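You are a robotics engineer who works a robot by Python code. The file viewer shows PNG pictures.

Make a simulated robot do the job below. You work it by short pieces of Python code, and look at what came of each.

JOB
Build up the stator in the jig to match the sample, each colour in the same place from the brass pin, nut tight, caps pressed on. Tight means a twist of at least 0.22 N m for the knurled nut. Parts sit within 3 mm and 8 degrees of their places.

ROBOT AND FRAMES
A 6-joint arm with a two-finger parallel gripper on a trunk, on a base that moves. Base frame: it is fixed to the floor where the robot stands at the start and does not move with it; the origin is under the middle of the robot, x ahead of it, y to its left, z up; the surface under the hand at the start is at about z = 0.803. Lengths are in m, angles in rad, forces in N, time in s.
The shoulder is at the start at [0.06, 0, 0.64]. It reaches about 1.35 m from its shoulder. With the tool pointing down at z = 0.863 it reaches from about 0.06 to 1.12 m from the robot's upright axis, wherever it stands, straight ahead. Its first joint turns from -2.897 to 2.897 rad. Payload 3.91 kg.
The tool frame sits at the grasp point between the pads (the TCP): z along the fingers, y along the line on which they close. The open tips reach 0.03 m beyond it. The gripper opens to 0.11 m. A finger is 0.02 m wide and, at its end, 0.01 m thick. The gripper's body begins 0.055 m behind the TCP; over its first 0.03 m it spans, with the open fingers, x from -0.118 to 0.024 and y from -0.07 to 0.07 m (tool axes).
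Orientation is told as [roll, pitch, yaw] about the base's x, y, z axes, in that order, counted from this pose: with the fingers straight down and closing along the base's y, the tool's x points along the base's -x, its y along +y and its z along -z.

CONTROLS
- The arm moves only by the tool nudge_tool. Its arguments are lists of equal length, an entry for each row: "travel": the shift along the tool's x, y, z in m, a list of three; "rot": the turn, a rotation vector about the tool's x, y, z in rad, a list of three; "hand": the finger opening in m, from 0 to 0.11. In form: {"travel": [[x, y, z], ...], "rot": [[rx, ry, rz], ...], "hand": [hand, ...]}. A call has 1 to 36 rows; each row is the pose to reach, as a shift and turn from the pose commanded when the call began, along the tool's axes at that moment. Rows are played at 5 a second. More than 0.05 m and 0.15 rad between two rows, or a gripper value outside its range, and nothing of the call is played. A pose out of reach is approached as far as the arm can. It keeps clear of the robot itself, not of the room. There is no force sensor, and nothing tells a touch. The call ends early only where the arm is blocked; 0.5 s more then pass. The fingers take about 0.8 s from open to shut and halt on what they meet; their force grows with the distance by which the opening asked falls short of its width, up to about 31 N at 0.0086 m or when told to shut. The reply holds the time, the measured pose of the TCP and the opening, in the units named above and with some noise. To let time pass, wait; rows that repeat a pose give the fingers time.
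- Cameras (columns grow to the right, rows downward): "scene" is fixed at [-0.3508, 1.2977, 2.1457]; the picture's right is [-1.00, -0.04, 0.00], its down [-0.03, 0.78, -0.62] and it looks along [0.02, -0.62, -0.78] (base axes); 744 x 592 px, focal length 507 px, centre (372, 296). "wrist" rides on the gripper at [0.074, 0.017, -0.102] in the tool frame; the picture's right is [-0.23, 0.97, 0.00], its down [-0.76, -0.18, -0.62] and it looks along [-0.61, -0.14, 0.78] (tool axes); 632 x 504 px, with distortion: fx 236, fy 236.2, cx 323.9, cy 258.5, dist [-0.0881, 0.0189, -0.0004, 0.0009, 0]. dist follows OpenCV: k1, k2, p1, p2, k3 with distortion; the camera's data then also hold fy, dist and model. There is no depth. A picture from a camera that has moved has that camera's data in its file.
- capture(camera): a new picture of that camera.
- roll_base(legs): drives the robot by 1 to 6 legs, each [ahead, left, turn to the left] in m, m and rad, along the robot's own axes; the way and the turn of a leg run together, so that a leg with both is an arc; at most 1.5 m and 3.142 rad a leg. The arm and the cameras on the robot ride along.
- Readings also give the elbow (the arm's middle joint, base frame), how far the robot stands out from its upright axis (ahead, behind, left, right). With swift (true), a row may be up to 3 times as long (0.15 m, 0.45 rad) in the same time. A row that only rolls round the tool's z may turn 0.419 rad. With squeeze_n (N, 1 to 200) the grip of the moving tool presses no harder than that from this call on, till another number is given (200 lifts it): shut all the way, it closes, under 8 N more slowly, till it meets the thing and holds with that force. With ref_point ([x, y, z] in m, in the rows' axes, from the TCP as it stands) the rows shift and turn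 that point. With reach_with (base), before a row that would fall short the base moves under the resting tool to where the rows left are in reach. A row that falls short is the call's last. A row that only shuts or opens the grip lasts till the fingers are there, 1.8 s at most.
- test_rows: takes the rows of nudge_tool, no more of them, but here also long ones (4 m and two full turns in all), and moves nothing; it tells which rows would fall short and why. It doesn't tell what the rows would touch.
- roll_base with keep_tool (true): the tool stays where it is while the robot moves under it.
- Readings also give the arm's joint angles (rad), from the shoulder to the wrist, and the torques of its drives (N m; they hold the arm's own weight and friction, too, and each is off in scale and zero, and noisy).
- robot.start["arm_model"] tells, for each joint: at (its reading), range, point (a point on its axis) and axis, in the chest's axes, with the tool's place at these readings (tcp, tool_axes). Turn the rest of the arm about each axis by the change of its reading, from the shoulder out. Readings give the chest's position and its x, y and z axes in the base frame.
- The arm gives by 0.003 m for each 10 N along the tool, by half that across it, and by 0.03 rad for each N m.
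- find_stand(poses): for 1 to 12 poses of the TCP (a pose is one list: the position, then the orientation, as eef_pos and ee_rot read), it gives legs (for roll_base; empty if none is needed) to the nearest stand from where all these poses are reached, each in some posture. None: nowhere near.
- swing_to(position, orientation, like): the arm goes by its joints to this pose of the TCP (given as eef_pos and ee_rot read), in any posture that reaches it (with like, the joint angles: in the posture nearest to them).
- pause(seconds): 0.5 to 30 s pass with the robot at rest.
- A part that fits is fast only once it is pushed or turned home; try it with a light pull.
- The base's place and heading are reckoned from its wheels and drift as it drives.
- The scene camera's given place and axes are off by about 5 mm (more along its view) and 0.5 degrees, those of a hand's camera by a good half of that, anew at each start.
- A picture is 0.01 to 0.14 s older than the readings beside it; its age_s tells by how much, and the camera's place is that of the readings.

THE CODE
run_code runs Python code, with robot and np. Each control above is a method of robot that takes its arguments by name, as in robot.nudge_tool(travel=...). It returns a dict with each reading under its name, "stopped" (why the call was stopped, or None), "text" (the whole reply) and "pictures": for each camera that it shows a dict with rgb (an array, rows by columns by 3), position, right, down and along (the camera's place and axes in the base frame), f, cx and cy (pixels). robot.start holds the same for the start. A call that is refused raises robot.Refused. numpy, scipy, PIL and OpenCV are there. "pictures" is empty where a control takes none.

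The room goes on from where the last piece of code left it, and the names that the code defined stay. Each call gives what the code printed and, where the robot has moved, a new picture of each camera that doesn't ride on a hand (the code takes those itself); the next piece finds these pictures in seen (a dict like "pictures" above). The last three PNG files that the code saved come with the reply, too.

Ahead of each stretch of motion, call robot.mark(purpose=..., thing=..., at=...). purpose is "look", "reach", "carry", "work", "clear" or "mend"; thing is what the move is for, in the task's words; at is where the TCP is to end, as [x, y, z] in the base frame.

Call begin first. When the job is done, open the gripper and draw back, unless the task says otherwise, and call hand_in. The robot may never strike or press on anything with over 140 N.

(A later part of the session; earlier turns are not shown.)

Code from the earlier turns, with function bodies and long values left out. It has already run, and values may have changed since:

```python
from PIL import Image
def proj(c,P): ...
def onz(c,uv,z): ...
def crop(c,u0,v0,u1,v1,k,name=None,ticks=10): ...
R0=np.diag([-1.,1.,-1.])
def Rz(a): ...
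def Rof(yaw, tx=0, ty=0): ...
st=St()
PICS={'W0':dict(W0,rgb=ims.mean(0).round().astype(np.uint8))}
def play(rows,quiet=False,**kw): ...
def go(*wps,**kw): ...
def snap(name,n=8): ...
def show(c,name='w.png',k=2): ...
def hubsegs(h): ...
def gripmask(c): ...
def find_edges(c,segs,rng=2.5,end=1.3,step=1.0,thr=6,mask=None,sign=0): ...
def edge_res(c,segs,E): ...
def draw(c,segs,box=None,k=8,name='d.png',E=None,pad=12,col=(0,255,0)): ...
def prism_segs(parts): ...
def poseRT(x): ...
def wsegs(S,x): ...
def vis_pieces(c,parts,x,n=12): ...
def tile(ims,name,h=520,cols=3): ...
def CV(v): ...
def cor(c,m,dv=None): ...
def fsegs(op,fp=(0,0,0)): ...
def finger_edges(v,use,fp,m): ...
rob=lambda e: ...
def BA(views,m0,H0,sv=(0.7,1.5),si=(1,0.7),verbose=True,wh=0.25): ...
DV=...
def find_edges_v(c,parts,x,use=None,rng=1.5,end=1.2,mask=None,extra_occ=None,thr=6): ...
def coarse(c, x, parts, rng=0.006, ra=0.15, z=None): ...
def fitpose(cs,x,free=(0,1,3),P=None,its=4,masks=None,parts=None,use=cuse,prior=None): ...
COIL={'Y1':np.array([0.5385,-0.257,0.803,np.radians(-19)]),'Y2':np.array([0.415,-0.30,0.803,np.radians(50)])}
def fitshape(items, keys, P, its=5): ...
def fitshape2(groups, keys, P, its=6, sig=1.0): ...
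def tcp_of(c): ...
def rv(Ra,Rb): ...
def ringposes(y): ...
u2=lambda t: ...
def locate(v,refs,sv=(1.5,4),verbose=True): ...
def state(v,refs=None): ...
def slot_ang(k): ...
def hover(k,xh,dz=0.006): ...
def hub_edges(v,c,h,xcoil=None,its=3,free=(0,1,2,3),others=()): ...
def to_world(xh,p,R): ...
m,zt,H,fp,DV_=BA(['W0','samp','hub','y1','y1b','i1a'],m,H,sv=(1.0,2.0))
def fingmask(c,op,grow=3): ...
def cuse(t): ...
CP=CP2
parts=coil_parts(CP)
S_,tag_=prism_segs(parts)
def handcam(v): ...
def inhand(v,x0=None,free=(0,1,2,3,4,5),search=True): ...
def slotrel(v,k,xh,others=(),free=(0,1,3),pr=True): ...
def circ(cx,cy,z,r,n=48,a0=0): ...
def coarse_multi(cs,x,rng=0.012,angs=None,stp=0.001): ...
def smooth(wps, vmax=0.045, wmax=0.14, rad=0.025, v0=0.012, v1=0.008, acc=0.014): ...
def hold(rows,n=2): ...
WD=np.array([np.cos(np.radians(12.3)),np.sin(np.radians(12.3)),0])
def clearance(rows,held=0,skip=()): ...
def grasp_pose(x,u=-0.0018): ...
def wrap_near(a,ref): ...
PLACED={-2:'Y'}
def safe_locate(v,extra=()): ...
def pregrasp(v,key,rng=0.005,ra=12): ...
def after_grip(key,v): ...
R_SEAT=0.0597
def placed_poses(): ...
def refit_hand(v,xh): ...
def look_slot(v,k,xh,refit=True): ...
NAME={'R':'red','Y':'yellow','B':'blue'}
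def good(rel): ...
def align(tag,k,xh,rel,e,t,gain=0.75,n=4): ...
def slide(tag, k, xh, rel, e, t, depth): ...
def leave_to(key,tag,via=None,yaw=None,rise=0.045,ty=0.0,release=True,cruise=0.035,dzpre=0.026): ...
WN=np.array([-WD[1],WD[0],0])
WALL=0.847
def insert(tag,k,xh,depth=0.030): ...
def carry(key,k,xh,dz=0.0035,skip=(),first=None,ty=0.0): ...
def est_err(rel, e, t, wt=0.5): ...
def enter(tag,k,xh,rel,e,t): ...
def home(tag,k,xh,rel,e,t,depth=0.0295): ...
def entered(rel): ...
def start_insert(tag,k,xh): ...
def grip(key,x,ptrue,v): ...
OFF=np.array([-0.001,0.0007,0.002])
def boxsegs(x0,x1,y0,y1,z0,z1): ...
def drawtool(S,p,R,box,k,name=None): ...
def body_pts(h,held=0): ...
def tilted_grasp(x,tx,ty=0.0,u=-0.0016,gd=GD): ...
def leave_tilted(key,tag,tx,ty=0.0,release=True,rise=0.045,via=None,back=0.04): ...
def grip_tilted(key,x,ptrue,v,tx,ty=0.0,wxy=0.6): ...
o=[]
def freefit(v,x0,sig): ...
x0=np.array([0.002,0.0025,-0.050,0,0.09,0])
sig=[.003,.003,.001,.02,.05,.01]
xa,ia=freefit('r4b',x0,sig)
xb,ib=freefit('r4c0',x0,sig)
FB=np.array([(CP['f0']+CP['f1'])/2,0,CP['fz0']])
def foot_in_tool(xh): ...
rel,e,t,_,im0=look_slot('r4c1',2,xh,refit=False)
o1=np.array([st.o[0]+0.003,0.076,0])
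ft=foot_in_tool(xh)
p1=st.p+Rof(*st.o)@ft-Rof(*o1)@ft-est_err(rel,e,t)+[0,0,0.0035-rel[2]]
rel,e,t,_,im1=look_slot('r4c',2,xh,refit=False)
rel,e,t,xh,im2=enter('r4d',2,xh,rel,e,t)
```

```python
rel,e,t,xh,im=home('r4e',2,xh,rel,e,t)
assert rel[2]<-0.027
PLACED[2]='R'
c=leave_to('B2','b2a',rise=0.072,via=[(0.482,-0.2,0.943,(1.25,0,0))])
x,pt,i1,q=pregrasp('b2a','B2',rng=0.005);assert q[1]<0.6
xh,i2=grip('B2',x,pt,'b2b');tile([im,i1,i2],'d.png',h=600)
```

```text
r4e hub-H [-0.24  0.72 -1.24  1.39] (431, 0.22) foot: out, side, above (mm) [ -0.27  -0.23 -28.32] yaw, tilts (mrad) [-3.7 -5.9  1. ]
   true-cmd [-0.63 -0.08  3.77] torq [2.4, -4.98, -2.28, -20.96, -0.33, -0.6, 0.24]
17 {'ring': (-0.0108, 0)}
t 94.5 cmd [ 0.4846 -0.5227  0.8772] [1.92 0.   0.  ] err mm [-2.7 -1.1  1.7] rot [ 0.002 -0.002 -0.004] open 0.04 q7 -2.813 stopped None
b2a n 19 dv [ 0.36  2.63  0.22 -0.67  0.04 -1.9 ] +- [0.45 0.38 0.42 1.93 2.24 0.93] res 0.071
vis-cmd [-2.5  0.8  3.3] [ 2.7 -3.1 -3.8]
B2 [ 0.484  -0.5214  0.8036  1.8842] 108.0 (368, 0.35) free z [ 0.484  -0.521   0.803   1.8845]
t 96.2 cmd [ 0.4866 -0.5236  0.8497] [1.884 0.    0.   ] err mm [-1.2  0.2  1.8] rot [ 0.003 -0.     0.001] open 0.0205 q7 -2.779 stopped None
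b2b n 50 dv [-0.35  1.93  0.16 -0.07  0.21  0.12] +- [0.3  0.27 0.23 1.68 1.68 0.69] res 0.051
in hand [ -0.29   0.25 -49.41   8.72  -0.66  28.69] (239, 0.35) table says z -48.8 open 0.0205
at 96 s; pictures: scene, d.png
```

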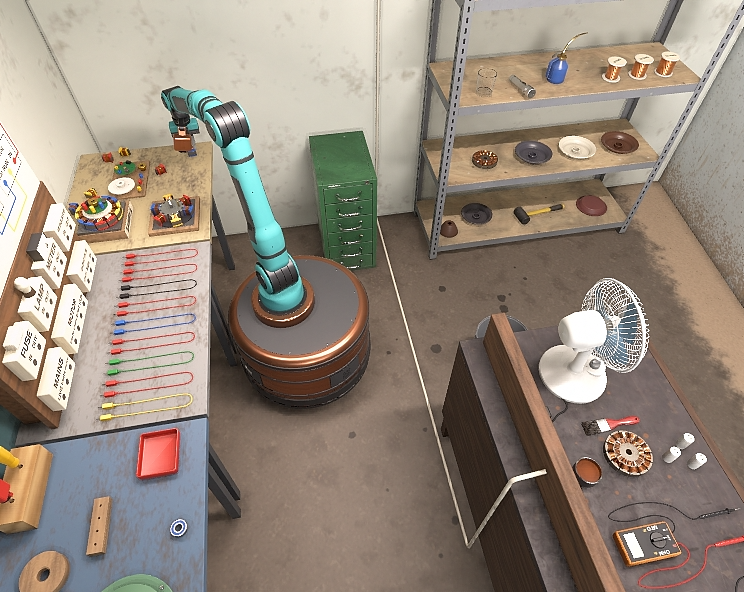

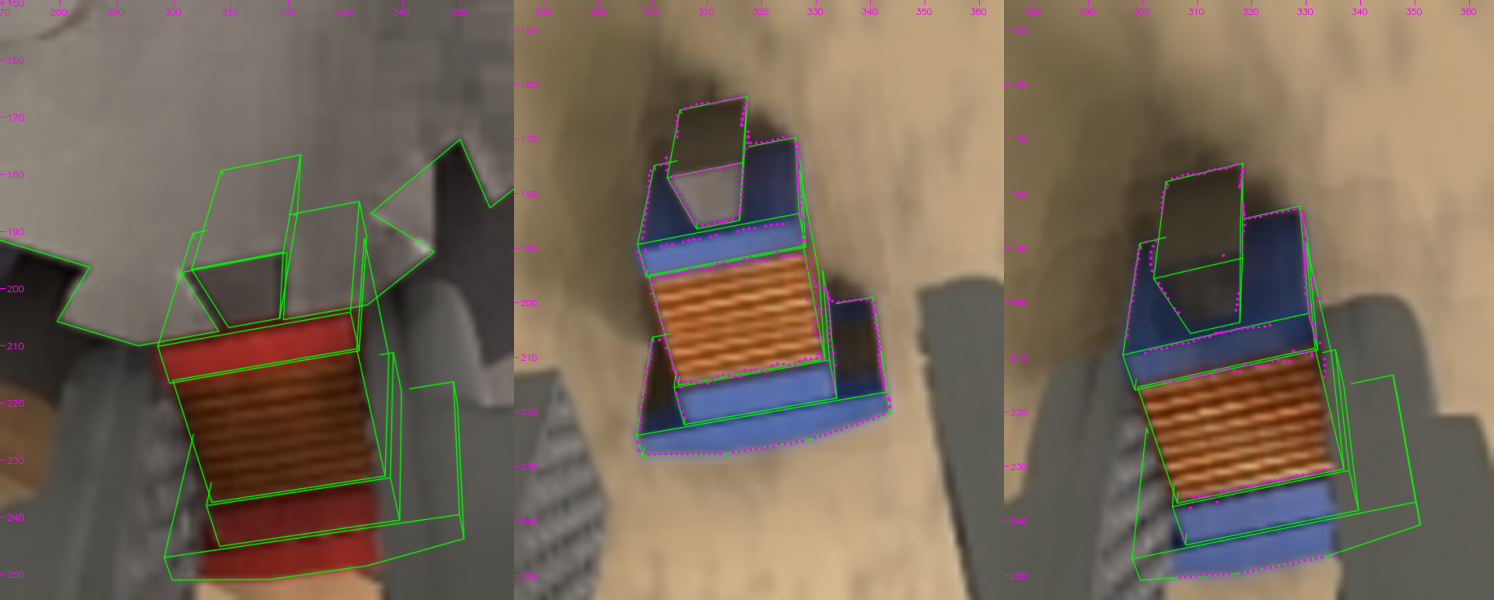

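```python
def upright_fit(v,xh,z):
    ch=handcam(v);mk=fingmask(ch,PICS[v]['read']['opening'],3);x0=np.array([xh[0],xh[1],z,0,0,0]);best=None
    for dx in(0,0.0008,-0.0008):
        x,Es,q=fitpose([ch],x0+[dx,0,0,0,0,0],free=(0,1,2,3,4,5),its=5,masks=[mk],use=cuse,prior=(x0,np.array([.003,.001,.0001,.002,.002,.0007])))
        sc=(abs(edge_res(ch,wsegs(S_,x),Es[0]))<0.45).sum()
        if best is None or sc>best[0]: best=(sc,x,q)
    print('upright fit',(best[1]*1e3).round(2),best[0],best[2]);return best[1]
xh=upright_fit('b2b',xh,-0.0491)
def refit_hand(v,xh):
    ch=handcam(v);mk=fingmask(ch,PICS[v]['read']['opening'],3);x0=xh.copy();x0[3]=0
    x,Es,q=fitpose([ch],x0,free=(0,1,2,3,4,5),its=4,masks=[mk],use=cuse,prior=(x0,np.array([.001,.001,.0001,.001,.002,.001])))
    return x,q
def q7s(rows): return np.array([-(o[0]+np.arctan2(-p[1],p[0]-0.06)) for p,o,h in rows])
def carry(key,k,xh,dz=0.0035,skip=(),first=None,tx=0.0,ty=0.0):
    a=slot_ang(k);o=np.array([a,tx,ty]);e=np.array([np.cos(a),np.sin(a),0]);x=xh.copy();x[3]=0
    p=np.r_[H[:2],H[2]+dz]+(R_SEAT+FB[0])*e-Rof(*o)@foot_in_tool(x)-OFF;COIL.pop(key,None)
    d=p-st.p;d[2]=0;u=d/np.linalg.norm(d)
    for top in(p[2]+0.012,0.935,0.948,0.955):
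        w=([first] if first else [(np.r_[st.p[:2],0.912]+0.004*u,st.o.copy(),0)])+[(np.r_[p[:2],top],o,0),(p,o,0)]
        if top>0.93: w.insert(1,(np.r_[p[:2]-min(0.13,np.linalg.norm(d)*0.6)*u[:2],top],o+(st.o-o)*min(0.13/np.linalg.norm(d),0.6),0))
        rows=hold(smooth(w,v1=0.004,rad=0.02),2);cl=clearance([(a_+OFF,b_,0.0204) for a_,b_,c_ in rows],held=-xh[2],skip=skip)
        ok=all(v[0]>{'ring':0.0005,'wall':0.003,'pin':0.007}.get(n,0.010) for n,v in cl.items())
        if ok: break
    print(len(rows),'top',round(top,3),cl,'q7 max',abs(q7s(rows)).max().round(3));assert ok and abs(q7s(rows)).max()<2.96
    robot.mark(purpose='carry',thing=NAME[key[0]]+' coil',at=(p-[0,0,0.022]).round(4).tolist())
    return play(rows)
r=carry('B2',5,xh)
rel,e,t,xh,ims_=start_insert('b2',5,xh);tile(ims_+[PICS['b2d']['rgb'][0:330,150:480]],'d.png',h=520,cols=4)
```

```text
upright fit [ -0.07   0.15 -49.13   2.76  -1.1    1.12] 145 (241, 0.5)
17 top 0.935 {'pin': (0.0073, 12), 'ring': (0.0017, 14)} q7 max 2.915
t 100.6 cmd [ 0.3993 -0.0926  0.9039] [2.576 0.    0.   ] err mm [0.7 1.3 1.8] rot [ 0.004  0.002 -0.005] open 0.0205 q7 -2.838 stopped None
in hand [ -0.16   0.1  -49.12  -0.44   0.55   2.74] (224, 0.61)
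b2c hub-H [-0.69 -1.04 -0.74 -0.72] (374, 0.14) foot: out, side, above (mm) [ 0.52 -1.51  3.19] yaw, tilts (mrad) [-6.4 -1.5 -1.7]
   true-cmd [-0.52  2.18  1.73] torq [2.44, 1.23, -2.37, -22.59, -0.03, -0.2, 0.17]
b2d hub-H [-0.69 -0.51  0.38  1.2 ] (358, 0.13) foot: out, side, above (mm) [ 0.26  0.43 -3.34] yaw, tilts (mrad) [-6.7 -0.4 -0.2]
   true-cmd [-1.3   1.2   2.87] torq [3.21, 0.31, -2.54, -22.08, -0.24, -0.08, 0.19]
at 102 s; pictures: scene, d.png
```

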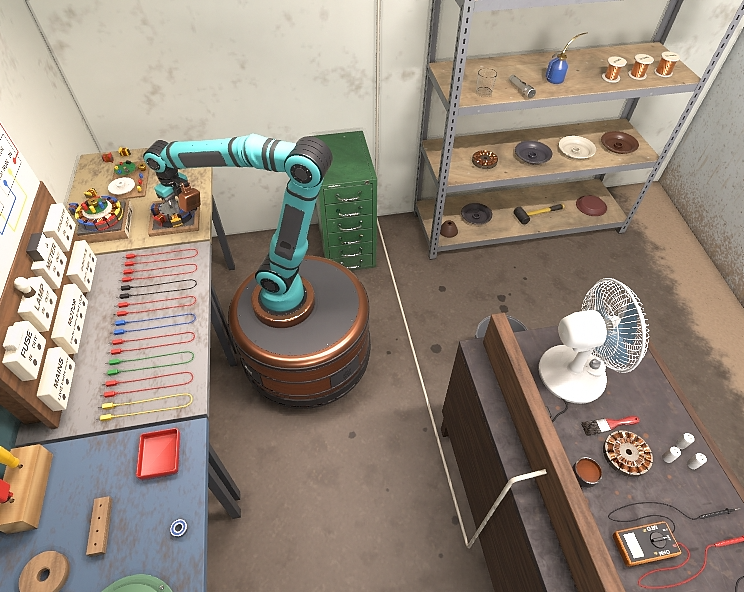

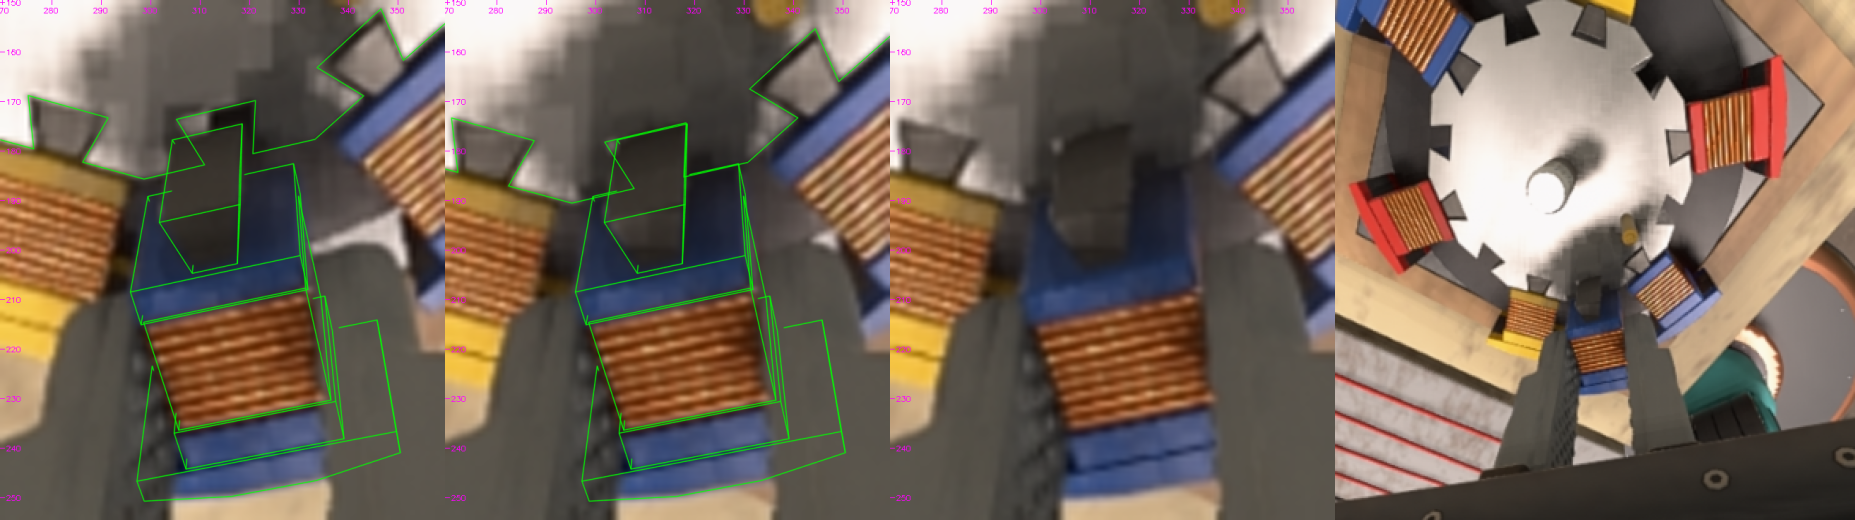

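```python
def part_home(tag,k,xh,rel,e,t,tipgap=0.0022):
    depth=(-xh[2]-0.03-CP['fz0'])-tipgap;d=rel[2]+depth
    go(dict(p=st.p-0.3*(rel[0]*e+rel[1]*t)-[0,0,d],v=0.006),dict(n=1),quiet=True)
    robot.mark(purpose='clear',thing='coil',at=st.p.round(4).tolist())
    go(dict(h=0.029),dict(n=2),quiet=True)
    return seat_check(tag,k)
def hubcam(v,xc=None):
    DV[v]=np.zeros(6);h,E,q=hub_edges(v,CV(v),H,xc,free=(0,1,2,3),others=placed_poses())
    c=dict(CV(v));Q=Rz(H[3]-h[3]);c['position']=H[:3]+Q@(c['position']-h[:3])
    for n in('right','down','along'): c[n]=Q@c[n]
    return c,q
def seat_pose(k,dz=0): a=slot_ang(k);return np.array([H[0]+R_SEAT*np.cos(a),H[1]+R_SEAT*np.sin(a),H[2]-0.0282+dz,a])
def seat_check(v,k):
    snap(v,12);c,q=hubcam(v,seat_pose(k,0.008));mk=fingmask(c,PICS[v]['read']['opening']);top=lambda t_:t_[1]=='top' and cuse(t_)
    res=[]
    for dz in np.arange(0,0.0125,0.001):
        x=seat_pose(k,dz);E=find_edges_v(c,parts,x,top,rng=1.2,mask=mk);res.append(int((abs(edge_res(c,wsegs(S_,x),E))<0.6).sum()))
    dz=0.001*int(np.argmax(res));p,R=tcp_of(c);print(v,'height above seat',dz,res,'tips above hub',round((p[2]-0.03-H[2])*1e3,1))
    return dz,[draw(c,np.concatenate([hubsegs(H),vis_pieces(c,parts,seat_pose(k))]),k=7,name=None,box=[260,150,370,260]),crop(c,260,150,370,260,7)]
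dz,ims_=part_home('b2e',5,xh,rel,e,t);tile(ims_,'d.png',h=700)
```

```text
b2e height above seat 0.001 [94, 99, 64, 49, 49, 49, 47, 42, 61, 64, 94, 47, 51] tips above hub 2.2
at 104 s; pictures: scene, d.png
```

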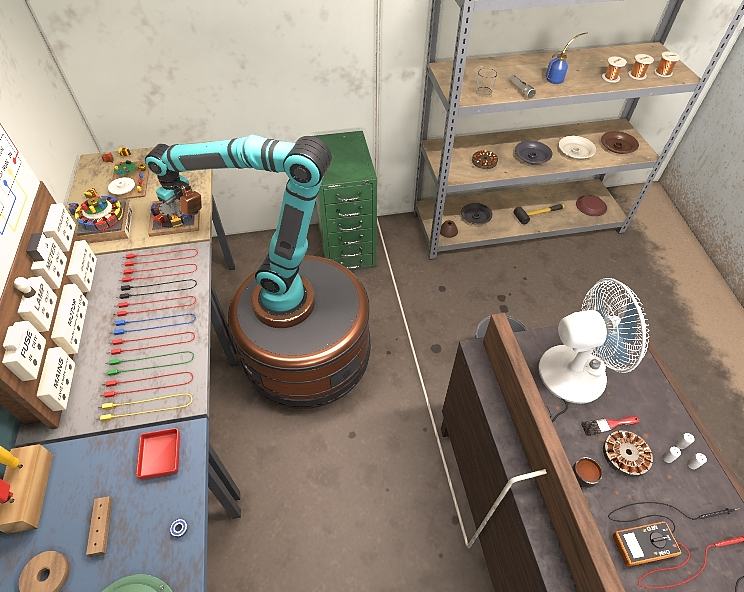

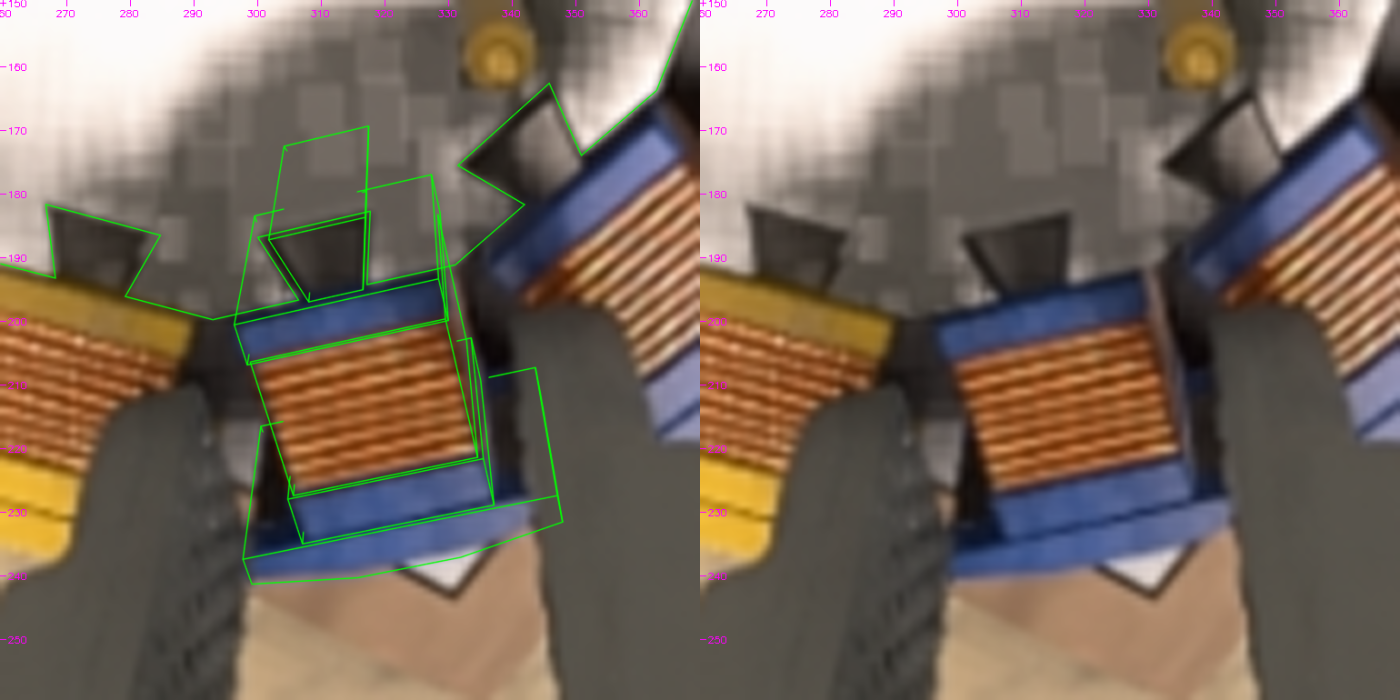

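```python
PLACED[5]='B'
def after_grip(key,v):
    c=snap(v,16);safe_locate(v,[v[:-1]+'a']);p,R=tcp_of(CV(v));x=COIL[key]
    x4,_,q4=fitpose([CV(v)],x,free=(0,1,2,3),masks=[fingmask(c,c['read']['opening'],3)],use=cuse,its=6)
    zb=0.8036-p[2];print('table says z',round(zb*1e3,2),'size says',round((x4[2]-p[2])*1e3,2),'open',c['read']['opening'])
    if abs(x4[2]-0.8036)<0.003: zb=0.7*zb+0.3*(x4[2]-p[2]+0.0003)
    xh=upright_fit(v,np.r_[((R@R0).T@(x[:3]-p))[0],0.0002],zb);ch=handcam(v)
    return xh,draw(ch,vis_pieces(ch,parts,xh),k=7,name=None,box=[275,145,365,255])
c=leave_to('Y3','y3a',release=False,rise=0.06,via=[(0.52,-0.16,0.945,2.1),(0.70,-0.235,0.935,1.45)],cruise=0.04);show(c)
x,pt,i1,q=pregrasp('y3a','Y3',rng=0.005);Image.fromarray(i1).save('d.png')
```

```text
17 {'ring': (0.0031, 0)}
t 107.8 cmd [ 0.8079 -0.2289  0.8772] [1.296 0.    0.   ] err mm [-1.9 -1.1 -0.4] rot [ 0.005 -0.004  0.004] open 0.0394 q7 -1.602 stopped None
y3a n 12 dv [-1.41  0.78  0.93  1.04  1.3   1.33] +- [0.64 0.67 0.77 3.59 3.5  2.88] res 0.161
vis-cmd [-3.9 -0.5  2.1] [ 5.8 -2.4  3.6]
Y3 [ 0.8084 -0.2276  0.8036  1.3086] 75.0 (381, 0.39) free z [ 0.8081 -0.2281  0.8047  1.3077]
at 108 s; pictures: scene, w.png, d.png
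```

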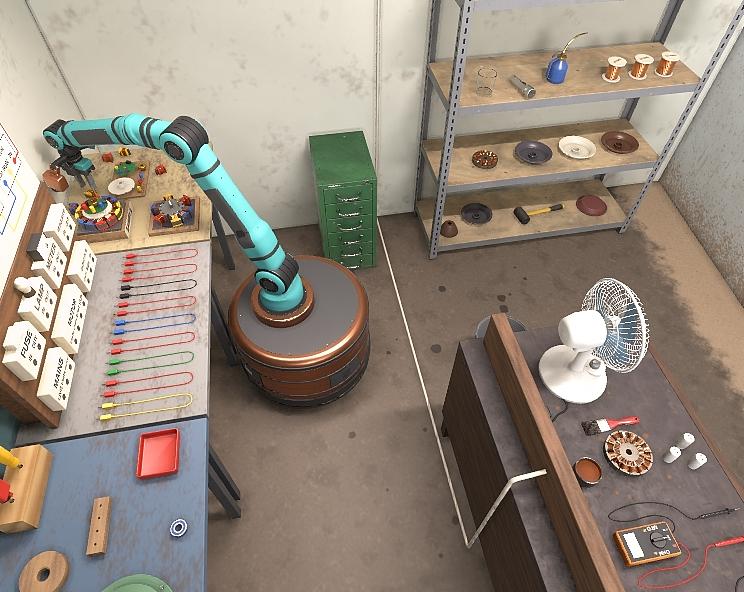

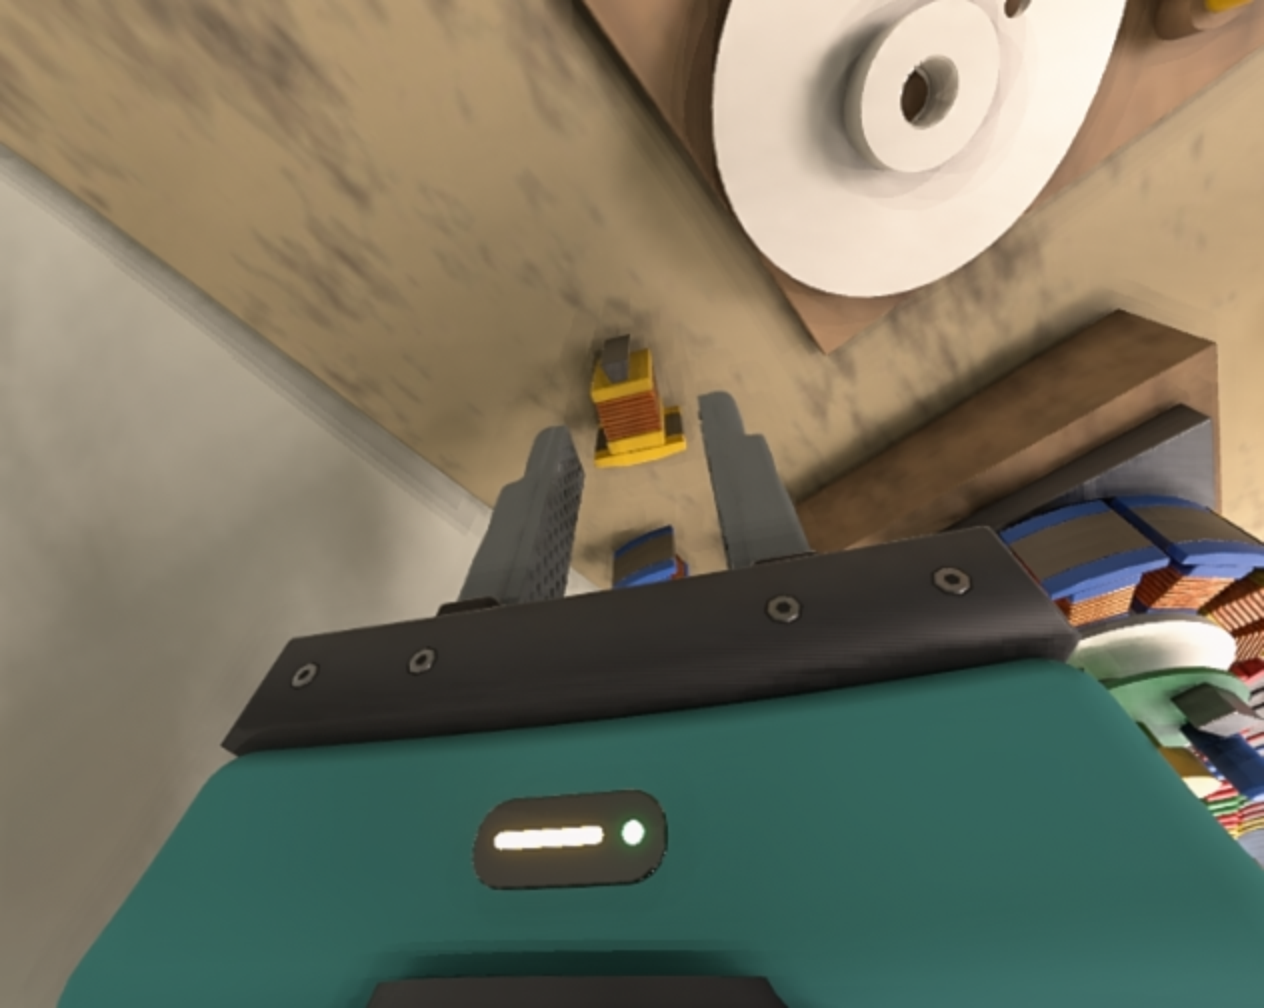

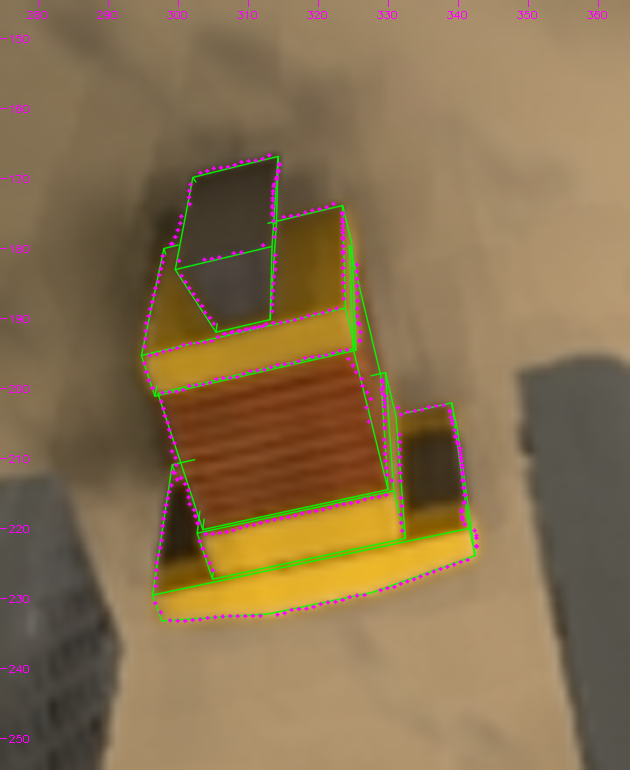

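```python
xh,i2=grip('Y3',x,pt+[0,0,-0.0008],'y3b')
r=carry('Y3',3,xh,first=(st.p+[-0.008,0,0.075],st.o.copy(),0))
rel,e,t,xh,ims_=start_insert('y3',3,xh);tile([i2]+ims_,'d.png',h=520,cols=4)
```

```text
t 109.5 cmd [ 0.8112 -0.229   0.8503] [1.309 0.    0.   ] err mm [-0.1 -1.3  0.7] rot [ 0.001 -0.    -0.003] open 0.0206 q7 -1.604 stopped None
y3b n 21 dv [-2.15  1.21  1.9   0.71  0.15  0.19] +- [0.48 0.6  0.63 3.54 3.44 2.2 ] res 0.089
table says z -49.79 size says -48.7 open 0.0206
upright fit [ -0.1    0.09 -49.21  -0.89  -0.95   0.49] 191 (261, 0.31)
16 top 0.955 {'wall': (0.0142, 0), 'sample': (0.0052, 5), 'ring': (0.0018, 15)} q7 max 1.695
Traceback (most recent call last):
  File "code60", line 3, in <module>
    r=carry('Y3',3,xh,first=(st.p+[-0.008,0,0.075],st.o.copy(),0))
  File "code57", line 25, in carry
    print(len(rows),'top',round(top,3),cl,'q7 max',abs(q7s(rows)).max().round(3));assert ok and abs(q7s(rows)).max()<2.96
                                                                                         ^^^^^^^^^^^^^^^^^^^^^^^^^^^^^^^^
AssertionError
at 110 s; pictures: scene
```

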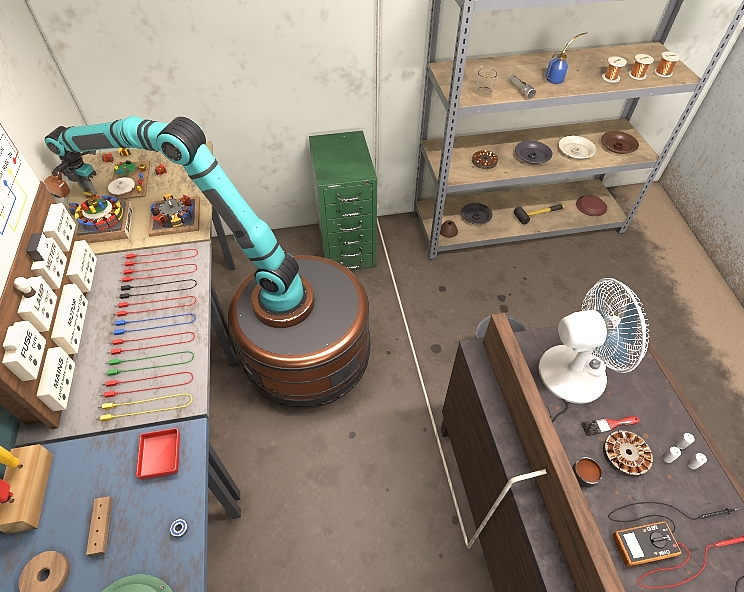

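```python
def carry(key,k,xh,dz=0.0035,skip=(),first=None,tx=0.0,ty=0.0,via=()):
    a=slot_ang(k);o=np.array([a,tx,ty]);e=np.array([np.cos(a),np.sin(a),0]);x=xh.copy();x[3]=0
    p=np.r_[H[:2],H[2]+dz]+(R_SEAT+FB[0])*e-Rof(*o)@foot_in_tool(x)-OFF;COIL.pop(key,None)
    d=p-st.p;d[2]=0;u=d/np.linalg.norm(d)
    for top in(p[2]+0.012,0.935,0.948,0.955):
        w=([first] if first else [(np.r_[st.p[:2],0.912]+0.004*u,st.o.copy(),0)])+[(np.array(q[:3]),o+(st.o-o)*q[3],0) for q in via]+[(np.r_[p[:2],top],o,0),(p,o,0)]
        if top>0.93 and not via: w.insert(1,(np.r_[p[:2]-min(0.13,np.linalg.norm(d)*0.6)*u[:2],top],o+(st.o-o)*min(0.13/np.linalg.norm(d),0.6),0))
        rows=hold(smooth(w,v1=0.004,rad=0.02),2);cl=clearance([(a_+OFF,b_,0.0204) for a_,b_,c_ in rows],held=-xh[2],skip=skip)
        ok=all(v[0]>{'ring':0.0005,'wall':0.003,'pin':0.007}.get(n,0.010) for n,v in cl.items())
        if ok: break
    print(len(rows),'top',round(top,3),cl,'q7 max',abs(q7s(rows)).max().round(3));assert ok and abs(q7s(rows)).max()<2.96
    robot.mark(purpose='carry',thing=NAME[key[0]]+' coil',at=(p-[0,0,0.022]).round(4).tolist())
    return play(rows)
r=carry('Y3',3,xh,first=(st.p+[-0.008,0,0.068],st.o.copy(),0),via=[(0.64,-0.195,0.932,0.6)])
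rel,e,t,xh,ims_=start_insert('y3',3,xh);tile([i2]+ims_,'d.png',h=520,cols=4)
```

```text
16 top 0.916 {'wall': (0.0142, 0), 'ring': (0.0018, 15)} q7 max 1.726
t 113.3 cmd [ 0.4523 -0.065   0.904 ] [1.529 0.    0.   ] err mm [-1.1 -0.2  1.6] rot [ 0.004  0.002 -0.001] open 0.0206 q7 -1.695 stopped None
in hand [ -0.34   0.47 -48.99   0.08   1.73   2.32] (262, 0.42)
y3c hub-H [ 0.66 -0.22  0.3  -0.07] (318, 0.13) foot: out, side, above (mm) [-0.51  0.73  4.26] yaw, tilts (mrad) [-2.2  2.  -2.7]
   true-cmd [-1.32  0.19  2.59] torq [2.82, -3.77, -2.46, -22.48, -0.03, -0.36, 0.13]
y3d hub-H [-0.15 -0.47 -0.02  1.73] (296, 0.13) foot: out, side, above (mm) [-0.01  0.43 -3.71] yaw, tilts (mrad) [-2.4  2.4 -2.8]
   true-cmd [-1.67  0.45  3.38] torq [2.9, -4.36, -2.16, -22.63, -0.01, -0.31, 0.12]
at 115 s; pictures: scene, d.png
```

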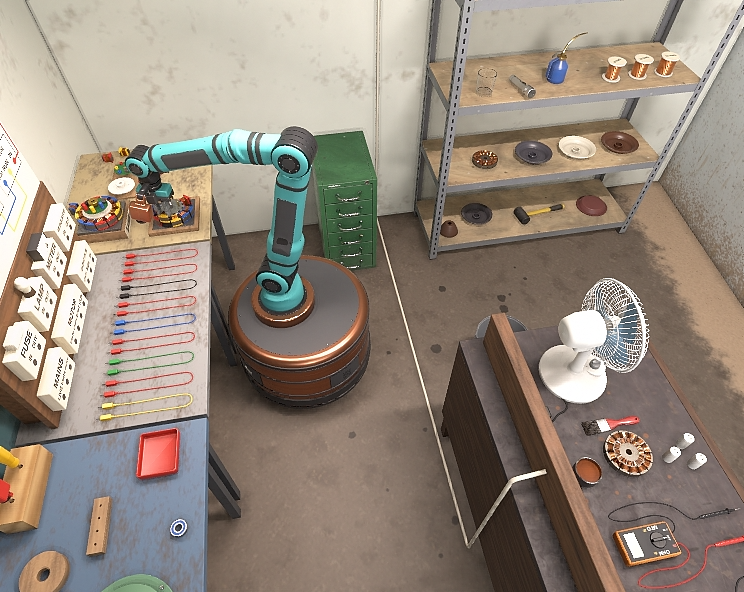

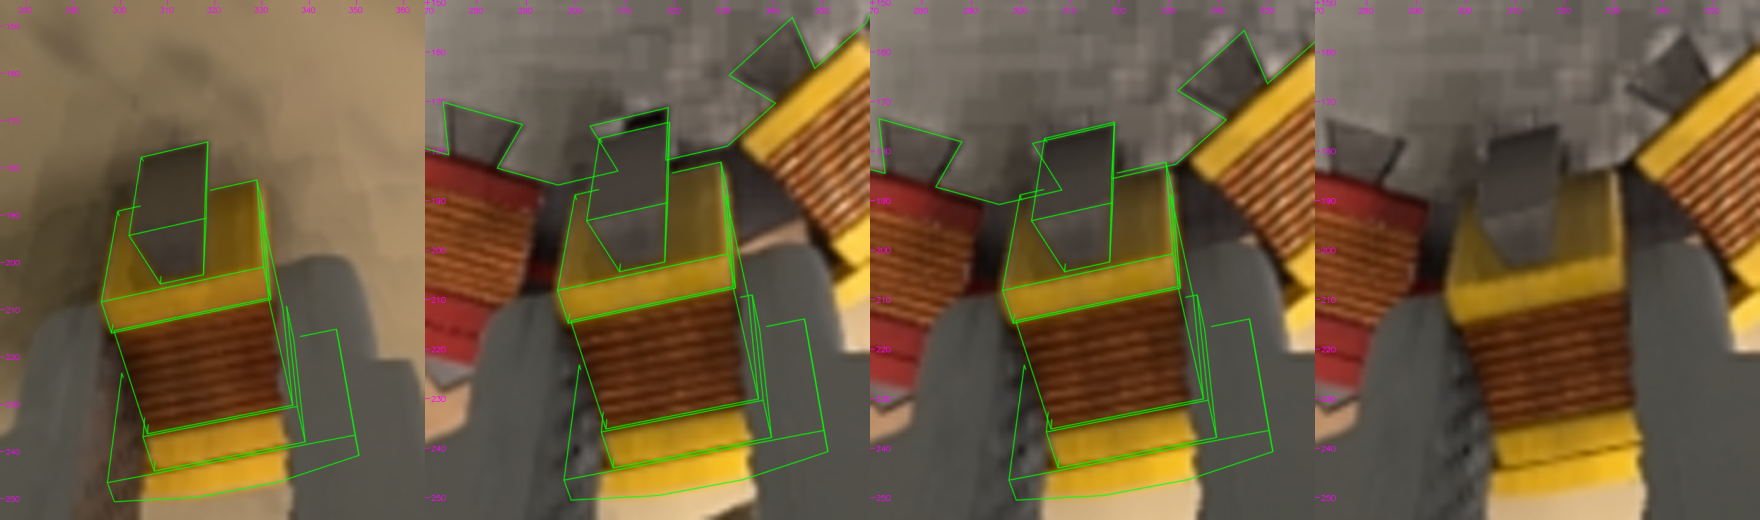

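```python
dz,ims_=part_home('y3e',3,xh,rel,e,t,tipgap=0.0015);tile(ims_,'d.png',h=600)
```

```text
y3e height above seat 0.0 [119, 79, 75, 51, 49, 43, 48, 59, 79, 60, 56, 47, 44] tips above hub -0.1
at 117 s; pictures: scene, d.png
```

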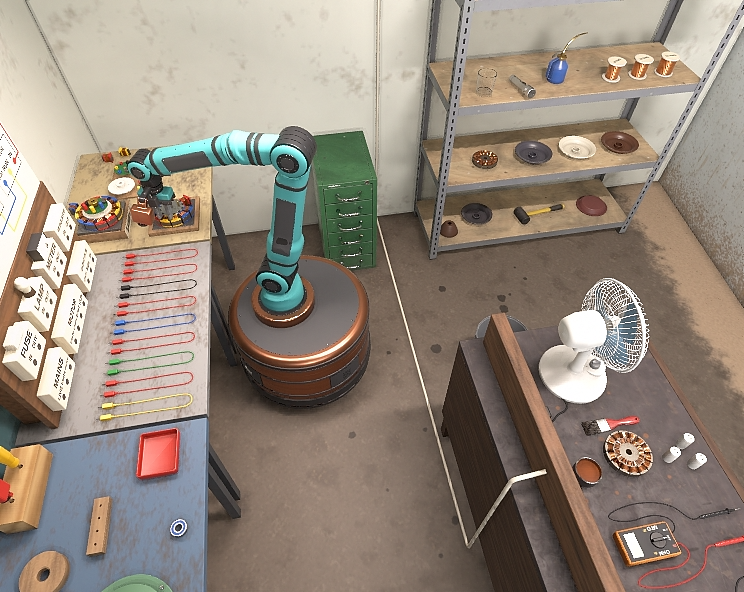

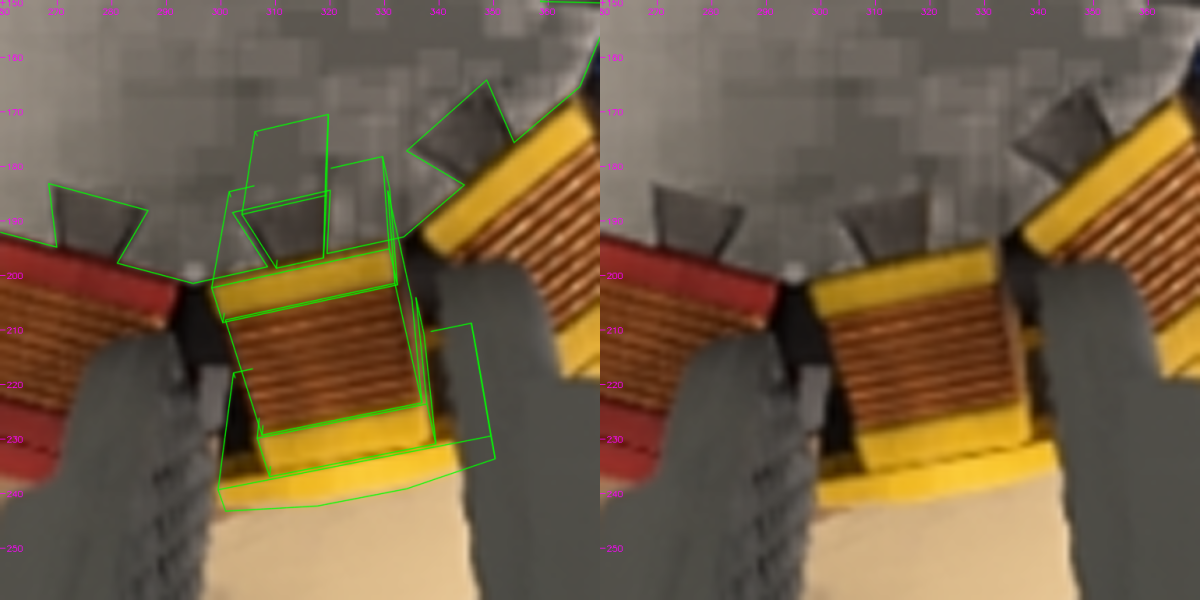

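```python
PLACED[3]='Y'
def leave_to(key,tag,via=None,yaw=None,rise=0.045,ty=0.0,release=True,cruise=0.035,dzpre=0.026):
    x=COIL[key];g=grasp_pose(x);pre=g+[0,0,dzpre]-[0,0,0.002]+[0.0015,0,0];yaw=x[3] if yaw is None else wrap_near(x[3],yaw);COIL[key][3]=yaw
    d=pre-st.p;d[2]=0;u=d/np.linalg.norm(d)
    w=[(st.p+[0,0,rise],st.o.copy(),0.034)]+[(np.array(q[:3]),q[3],0.038) for q in(via or [])]+[(pre-0.015*u+[0,0,cruise],(yaw,0,ty),0.04),(pre,(yaw,0,ty),0.04)]
    rows=hold(smooth(w),2);cl=clearance([(a+OFF,b,c) for a,b,c in rows]);print(len(rows),cl)
    assert all(v[0]>0.007 or (n=='ring' and v[1]<=1) for n,v in cl.items()),cl
    robot.mark(purpose='reach',thing=NAME[key[0]]+' coil',at=g.round(4).tolist())
    r=play(rows);return snap(tag,16)
c=leave_to('Y4','y4a',release=False,rise=0.062,via=[(0.52,-0.16,0.945,1.2)],cruise=0.04);show(c)
x,pt,i1,q=pregrasp('y4a','Y4',rng=0.005);assert q[1]<0.6
xh,i2=grip('Y4',x,pt,'y4b');tile([i1,i2],'d.png',h=600)
```

```text
19 {'ring': (0.0019, 0)}
t 121.1 cmd [ 0.7691 -0.5047  0.8772] [0.101 0.    0.   ] err mm [-1.  -1.2  1.7] rot [0.006 0.001 0.001] open 0.0396 q7 -0.724 stopped None
y4a n 9 dv [ 0.2   1.95  1.47  2.87  0.15 -0.4 ] +- [0.84 0.93 1.11 3.19 3.16 2.97] res 0.092
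vis-cmd [-1.9  0.7  1.5] [8.5 0.2 0.2]
Y4 [ 0.7698 -0.5027  0.8036  0.1041] 6.0 (371, 0.31) free z [ 0.7701 -0.5028  0.803   0.1048]
t 122.7 cmd [ 0.7699 -0.5036  0.8503] [0.104 0.    0.   ] err mm [ 1.2 -0.5  1.8] rot [ 0.004  0.002 -0.002] open 0.0202 q7 -0.719 stopped None
y4b n 9 dv [-0.59  1.83  0.12  3.03  0.03 -1.03] +- [0.55 0.54 0.53 2.9  3.56 1.2 ] res 0.035
table says z -49.3 size says -49.45 open 0.0202
upright fit [  0.8    0.28 -49.3    3.22  -1.4   -0.3 ] 216 (263, 0.29)
at 123 s; pictures: scene, w.png, d.png
```

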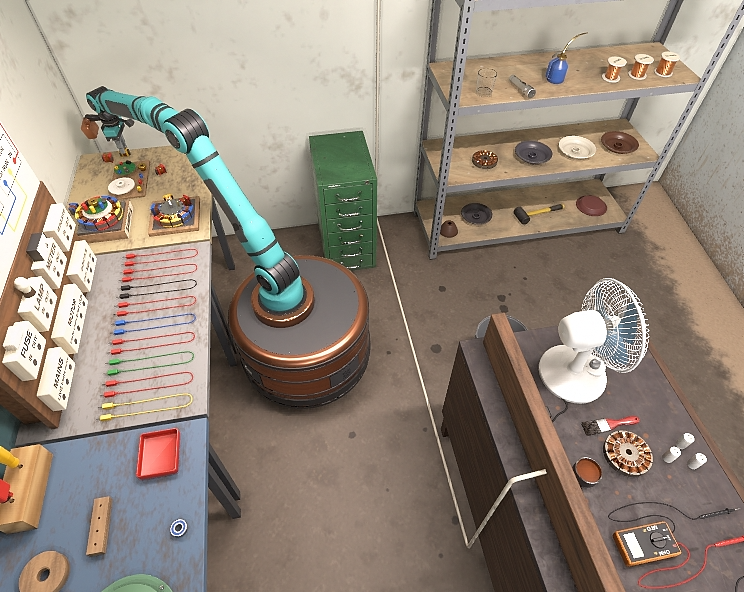

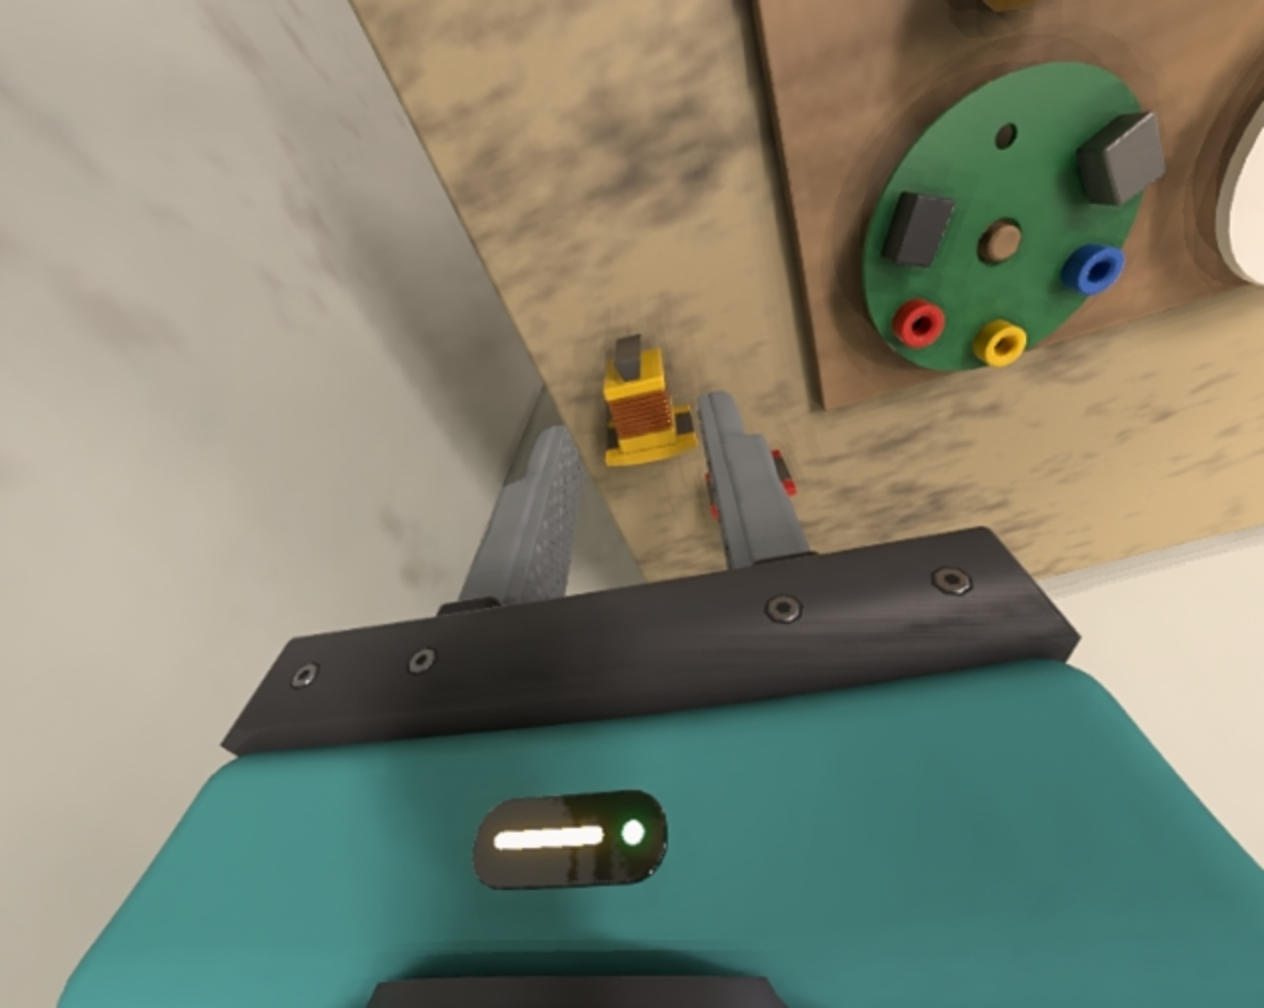

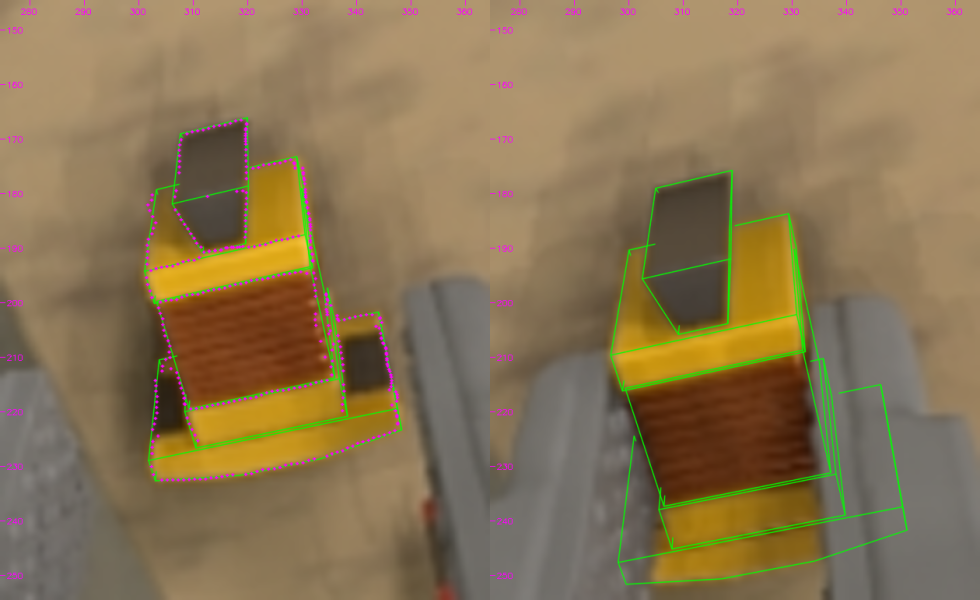

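```python
r=carry('Y4',-3,xh)
rel,e,t,xh,ims_=start_insert('y4',-3,xh)
if entered(rel) and abs(rel[0])<0.0015 and abs(rel[1])<0.001:
    dz,i3=part_home('y4e',-3,xh,rel,e,t,tipgap=0.003);ims_+=i3
tile(ims_,'d.png',h=480,cols=5)
```

```text
19 top 0.916 {'ring': (0.0018, 18)} q7 max 1.17
t 127.1 cmd [ 0.447  -0.1836  0.9041] [-1.613  0.     0.   ] err mm [-3.4 -1.2  1.7] rot [-0.004 -0.004 -0.001] open 0.0202 q7 1.168 stopped None
in hand [  0.72   0.17 -49.36  -0.23   2.05  -0.73] (270, 0.38)
y4c hub-H [-0.92 -1.52 -0.15  2.6 ] (255, 0.15) foot: out, side, above (mm) [ 1.04 -1.63  4.49] yaw, tilts (mrad) [-3.5  5.7 -4.7]
   true-cmd [-2.63 -0.16  3.12] torq [3.14, -6.41, -2.43, -22.66, -0.3, -0.37, 0.14]
y4d hub-H [ 0.64 -0.65 -1.82  3.81] (207, 0.16) foot: out, side, above (mm) [ 0.11  0.39 -3.84] yaw, tilts (mrad) [-3.5  5.5 -3.1]
   true-cmd [-1.36  0.06  3.75] torq [2.61, -5.51, -2.49, -22.86, -0.21, -0.7, 0.16]
y4e height above seat 0.0 [116, 61, 43, 39, 50, 39, 40, 37, 77, 75, 68, 48, 42] tips above hub 1.8
at 131 s; pictures: scene
```

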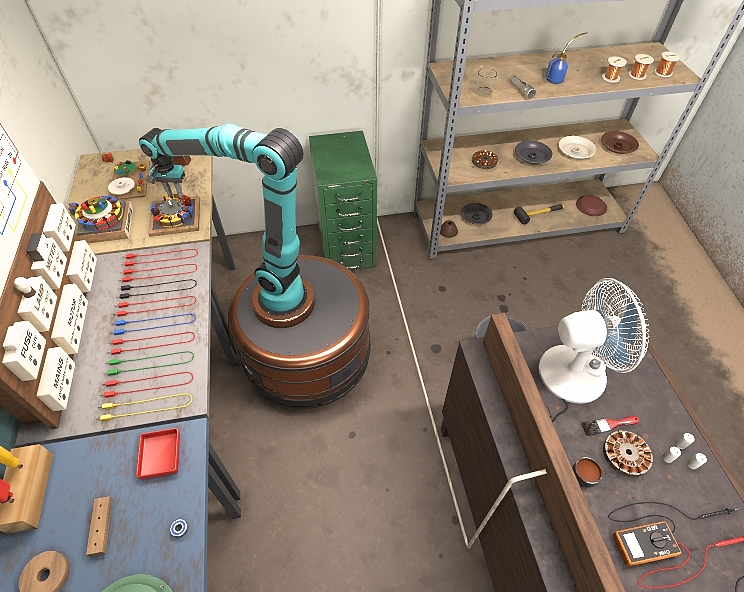

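```python
tile(ims_[2:],'d.png',h=480,cols=3)
PLACED[-3]='Y'
for v in('y3a','y3b','b3a','samp','W0','y4a','r4a'):
    c=CV(v);best=[]
    for n0,n1 in((-0.68,-0.55),(-0.55,-0.42),(-0.42,-0.3),(-0.3,-0.2),(-0.2,-0.1)):
        sg=np.array([[0.834*WD+n0*WN+[0,0,zt],0.834*WD+n1*WN+[0,0,zt]]])
        if ((sg[0]-c['position'])@c['along']).min()<0.05: continue
        uv=proj(c,sg[0])
        if uv.min()<0 or uv[:,0].max()>632 or uv[:,1].max()>320: continue
        E=find_edges(c,sg,rng=5,mask=gripmask(c),thr=4)
        if len(E)>10: best.append((n0,round(float(np.median(onz(c,E[:,2:4],zt)@WD)),4)))
    print(v,best)
x_,Es,q_=fitpose([CV('W0'),CV('samp'),CV('y3a')],COIL['B4'],use=cuse,masks=[gripmask(CV(v)) for v in('W0','samp','y3a')]);print(x_,np.degrees(x_[3]),q_,x_[:3]@WD);COIL['B4']=x_
for tx in(6,8,10):
    g=tilted_grasp(x_,-np.radians(tx));print(tx,round(WALL-((g+body_pts(0.035)@Rof(x_[3],-np.radians(tx),0).T)@WD).max(),4))
```

```text
y3a [(-0.55, 0.834)]
y3b [(-0.55, 0.8338), (-0.42, 0.8346)]
b3a [(-0.68, 0.8356)]
samp [(-0.42, 0.8322), (-0.3, 0.8315)]
W0 [(-0.42, 0.8352), (-0.3, 0.8345)]
y4a [(-0.55, 0.8348)]
r4a [(-0.68, 0.8348)]
[ 0.84237975 -0.13939218  0.8036     -1.48086553] -84.84734504580243 (266, 0.38) 0.7933486345030047
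6 0.0036
8 0.0066
10 0.0097
at 131 s; pictures: d.png
```

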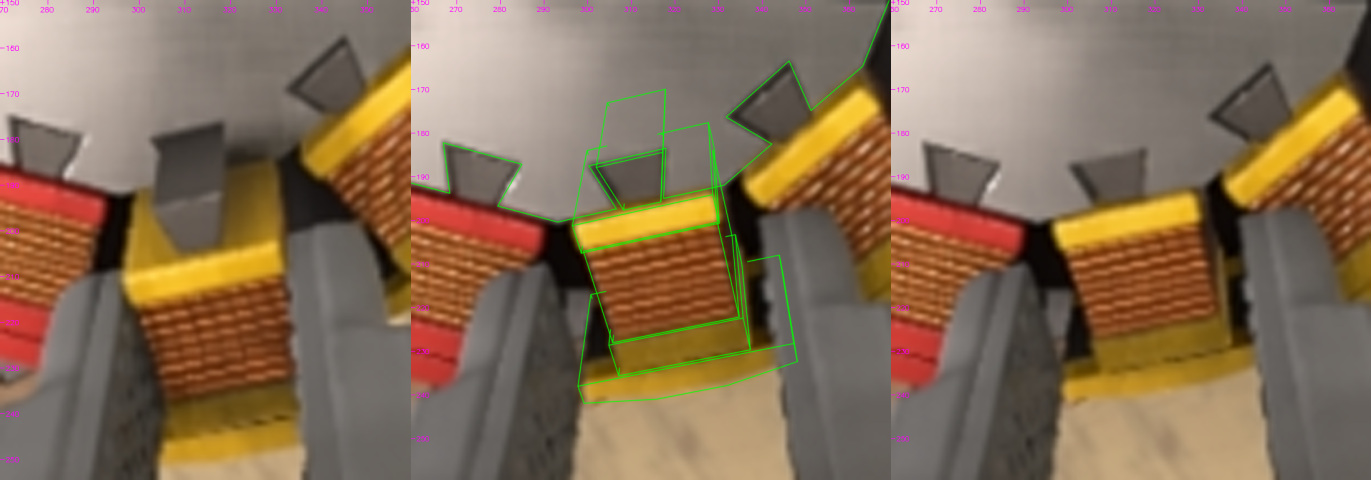

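```python
TX=-np.radians(10)
c=leave_tilted('B4','b4a',TX,release=False,rise=0.05,via=[(0.70,-0.205,0.93,(-1.53,TX*0.7,0))],back=0.025);show(c)
print(st.r['joint torques'])
x,pt,i1,q=pregrasp('b4a','B4',rng=0.005);Image.fromarray(i1).save('d.png')
```

```text
15 {'ring': (0.0033, 0), 'B4': (0.0119, 12), 'wall': (0.0148, 12)} at grasp 0.0097
t 133.9 cmd [ 0.8334 -0.1386  0.8775] [-1.481 -0.175  0.   ] err mm [2.  0.1 1.1] rot [-0.002  0.    -0.   ] open 0.0397 q7 1.271 stopped None
[2.02, -38.18, -2.4, -22.34, -0.12, -0.58, 0.19]
no texture need at least one array to concatenate
vis-cmd [ 1.4 -1.1  1.1] [-1.5  1.1  0.4]
B4 [ 0.844  -0.1393  0.8036 -1.4792] -84.8 (367, 0.47) free z [ 0.8442 -0.1402  0.8016 -1.4802]
at 134 s; pictures: scene, w.png, d.png
```

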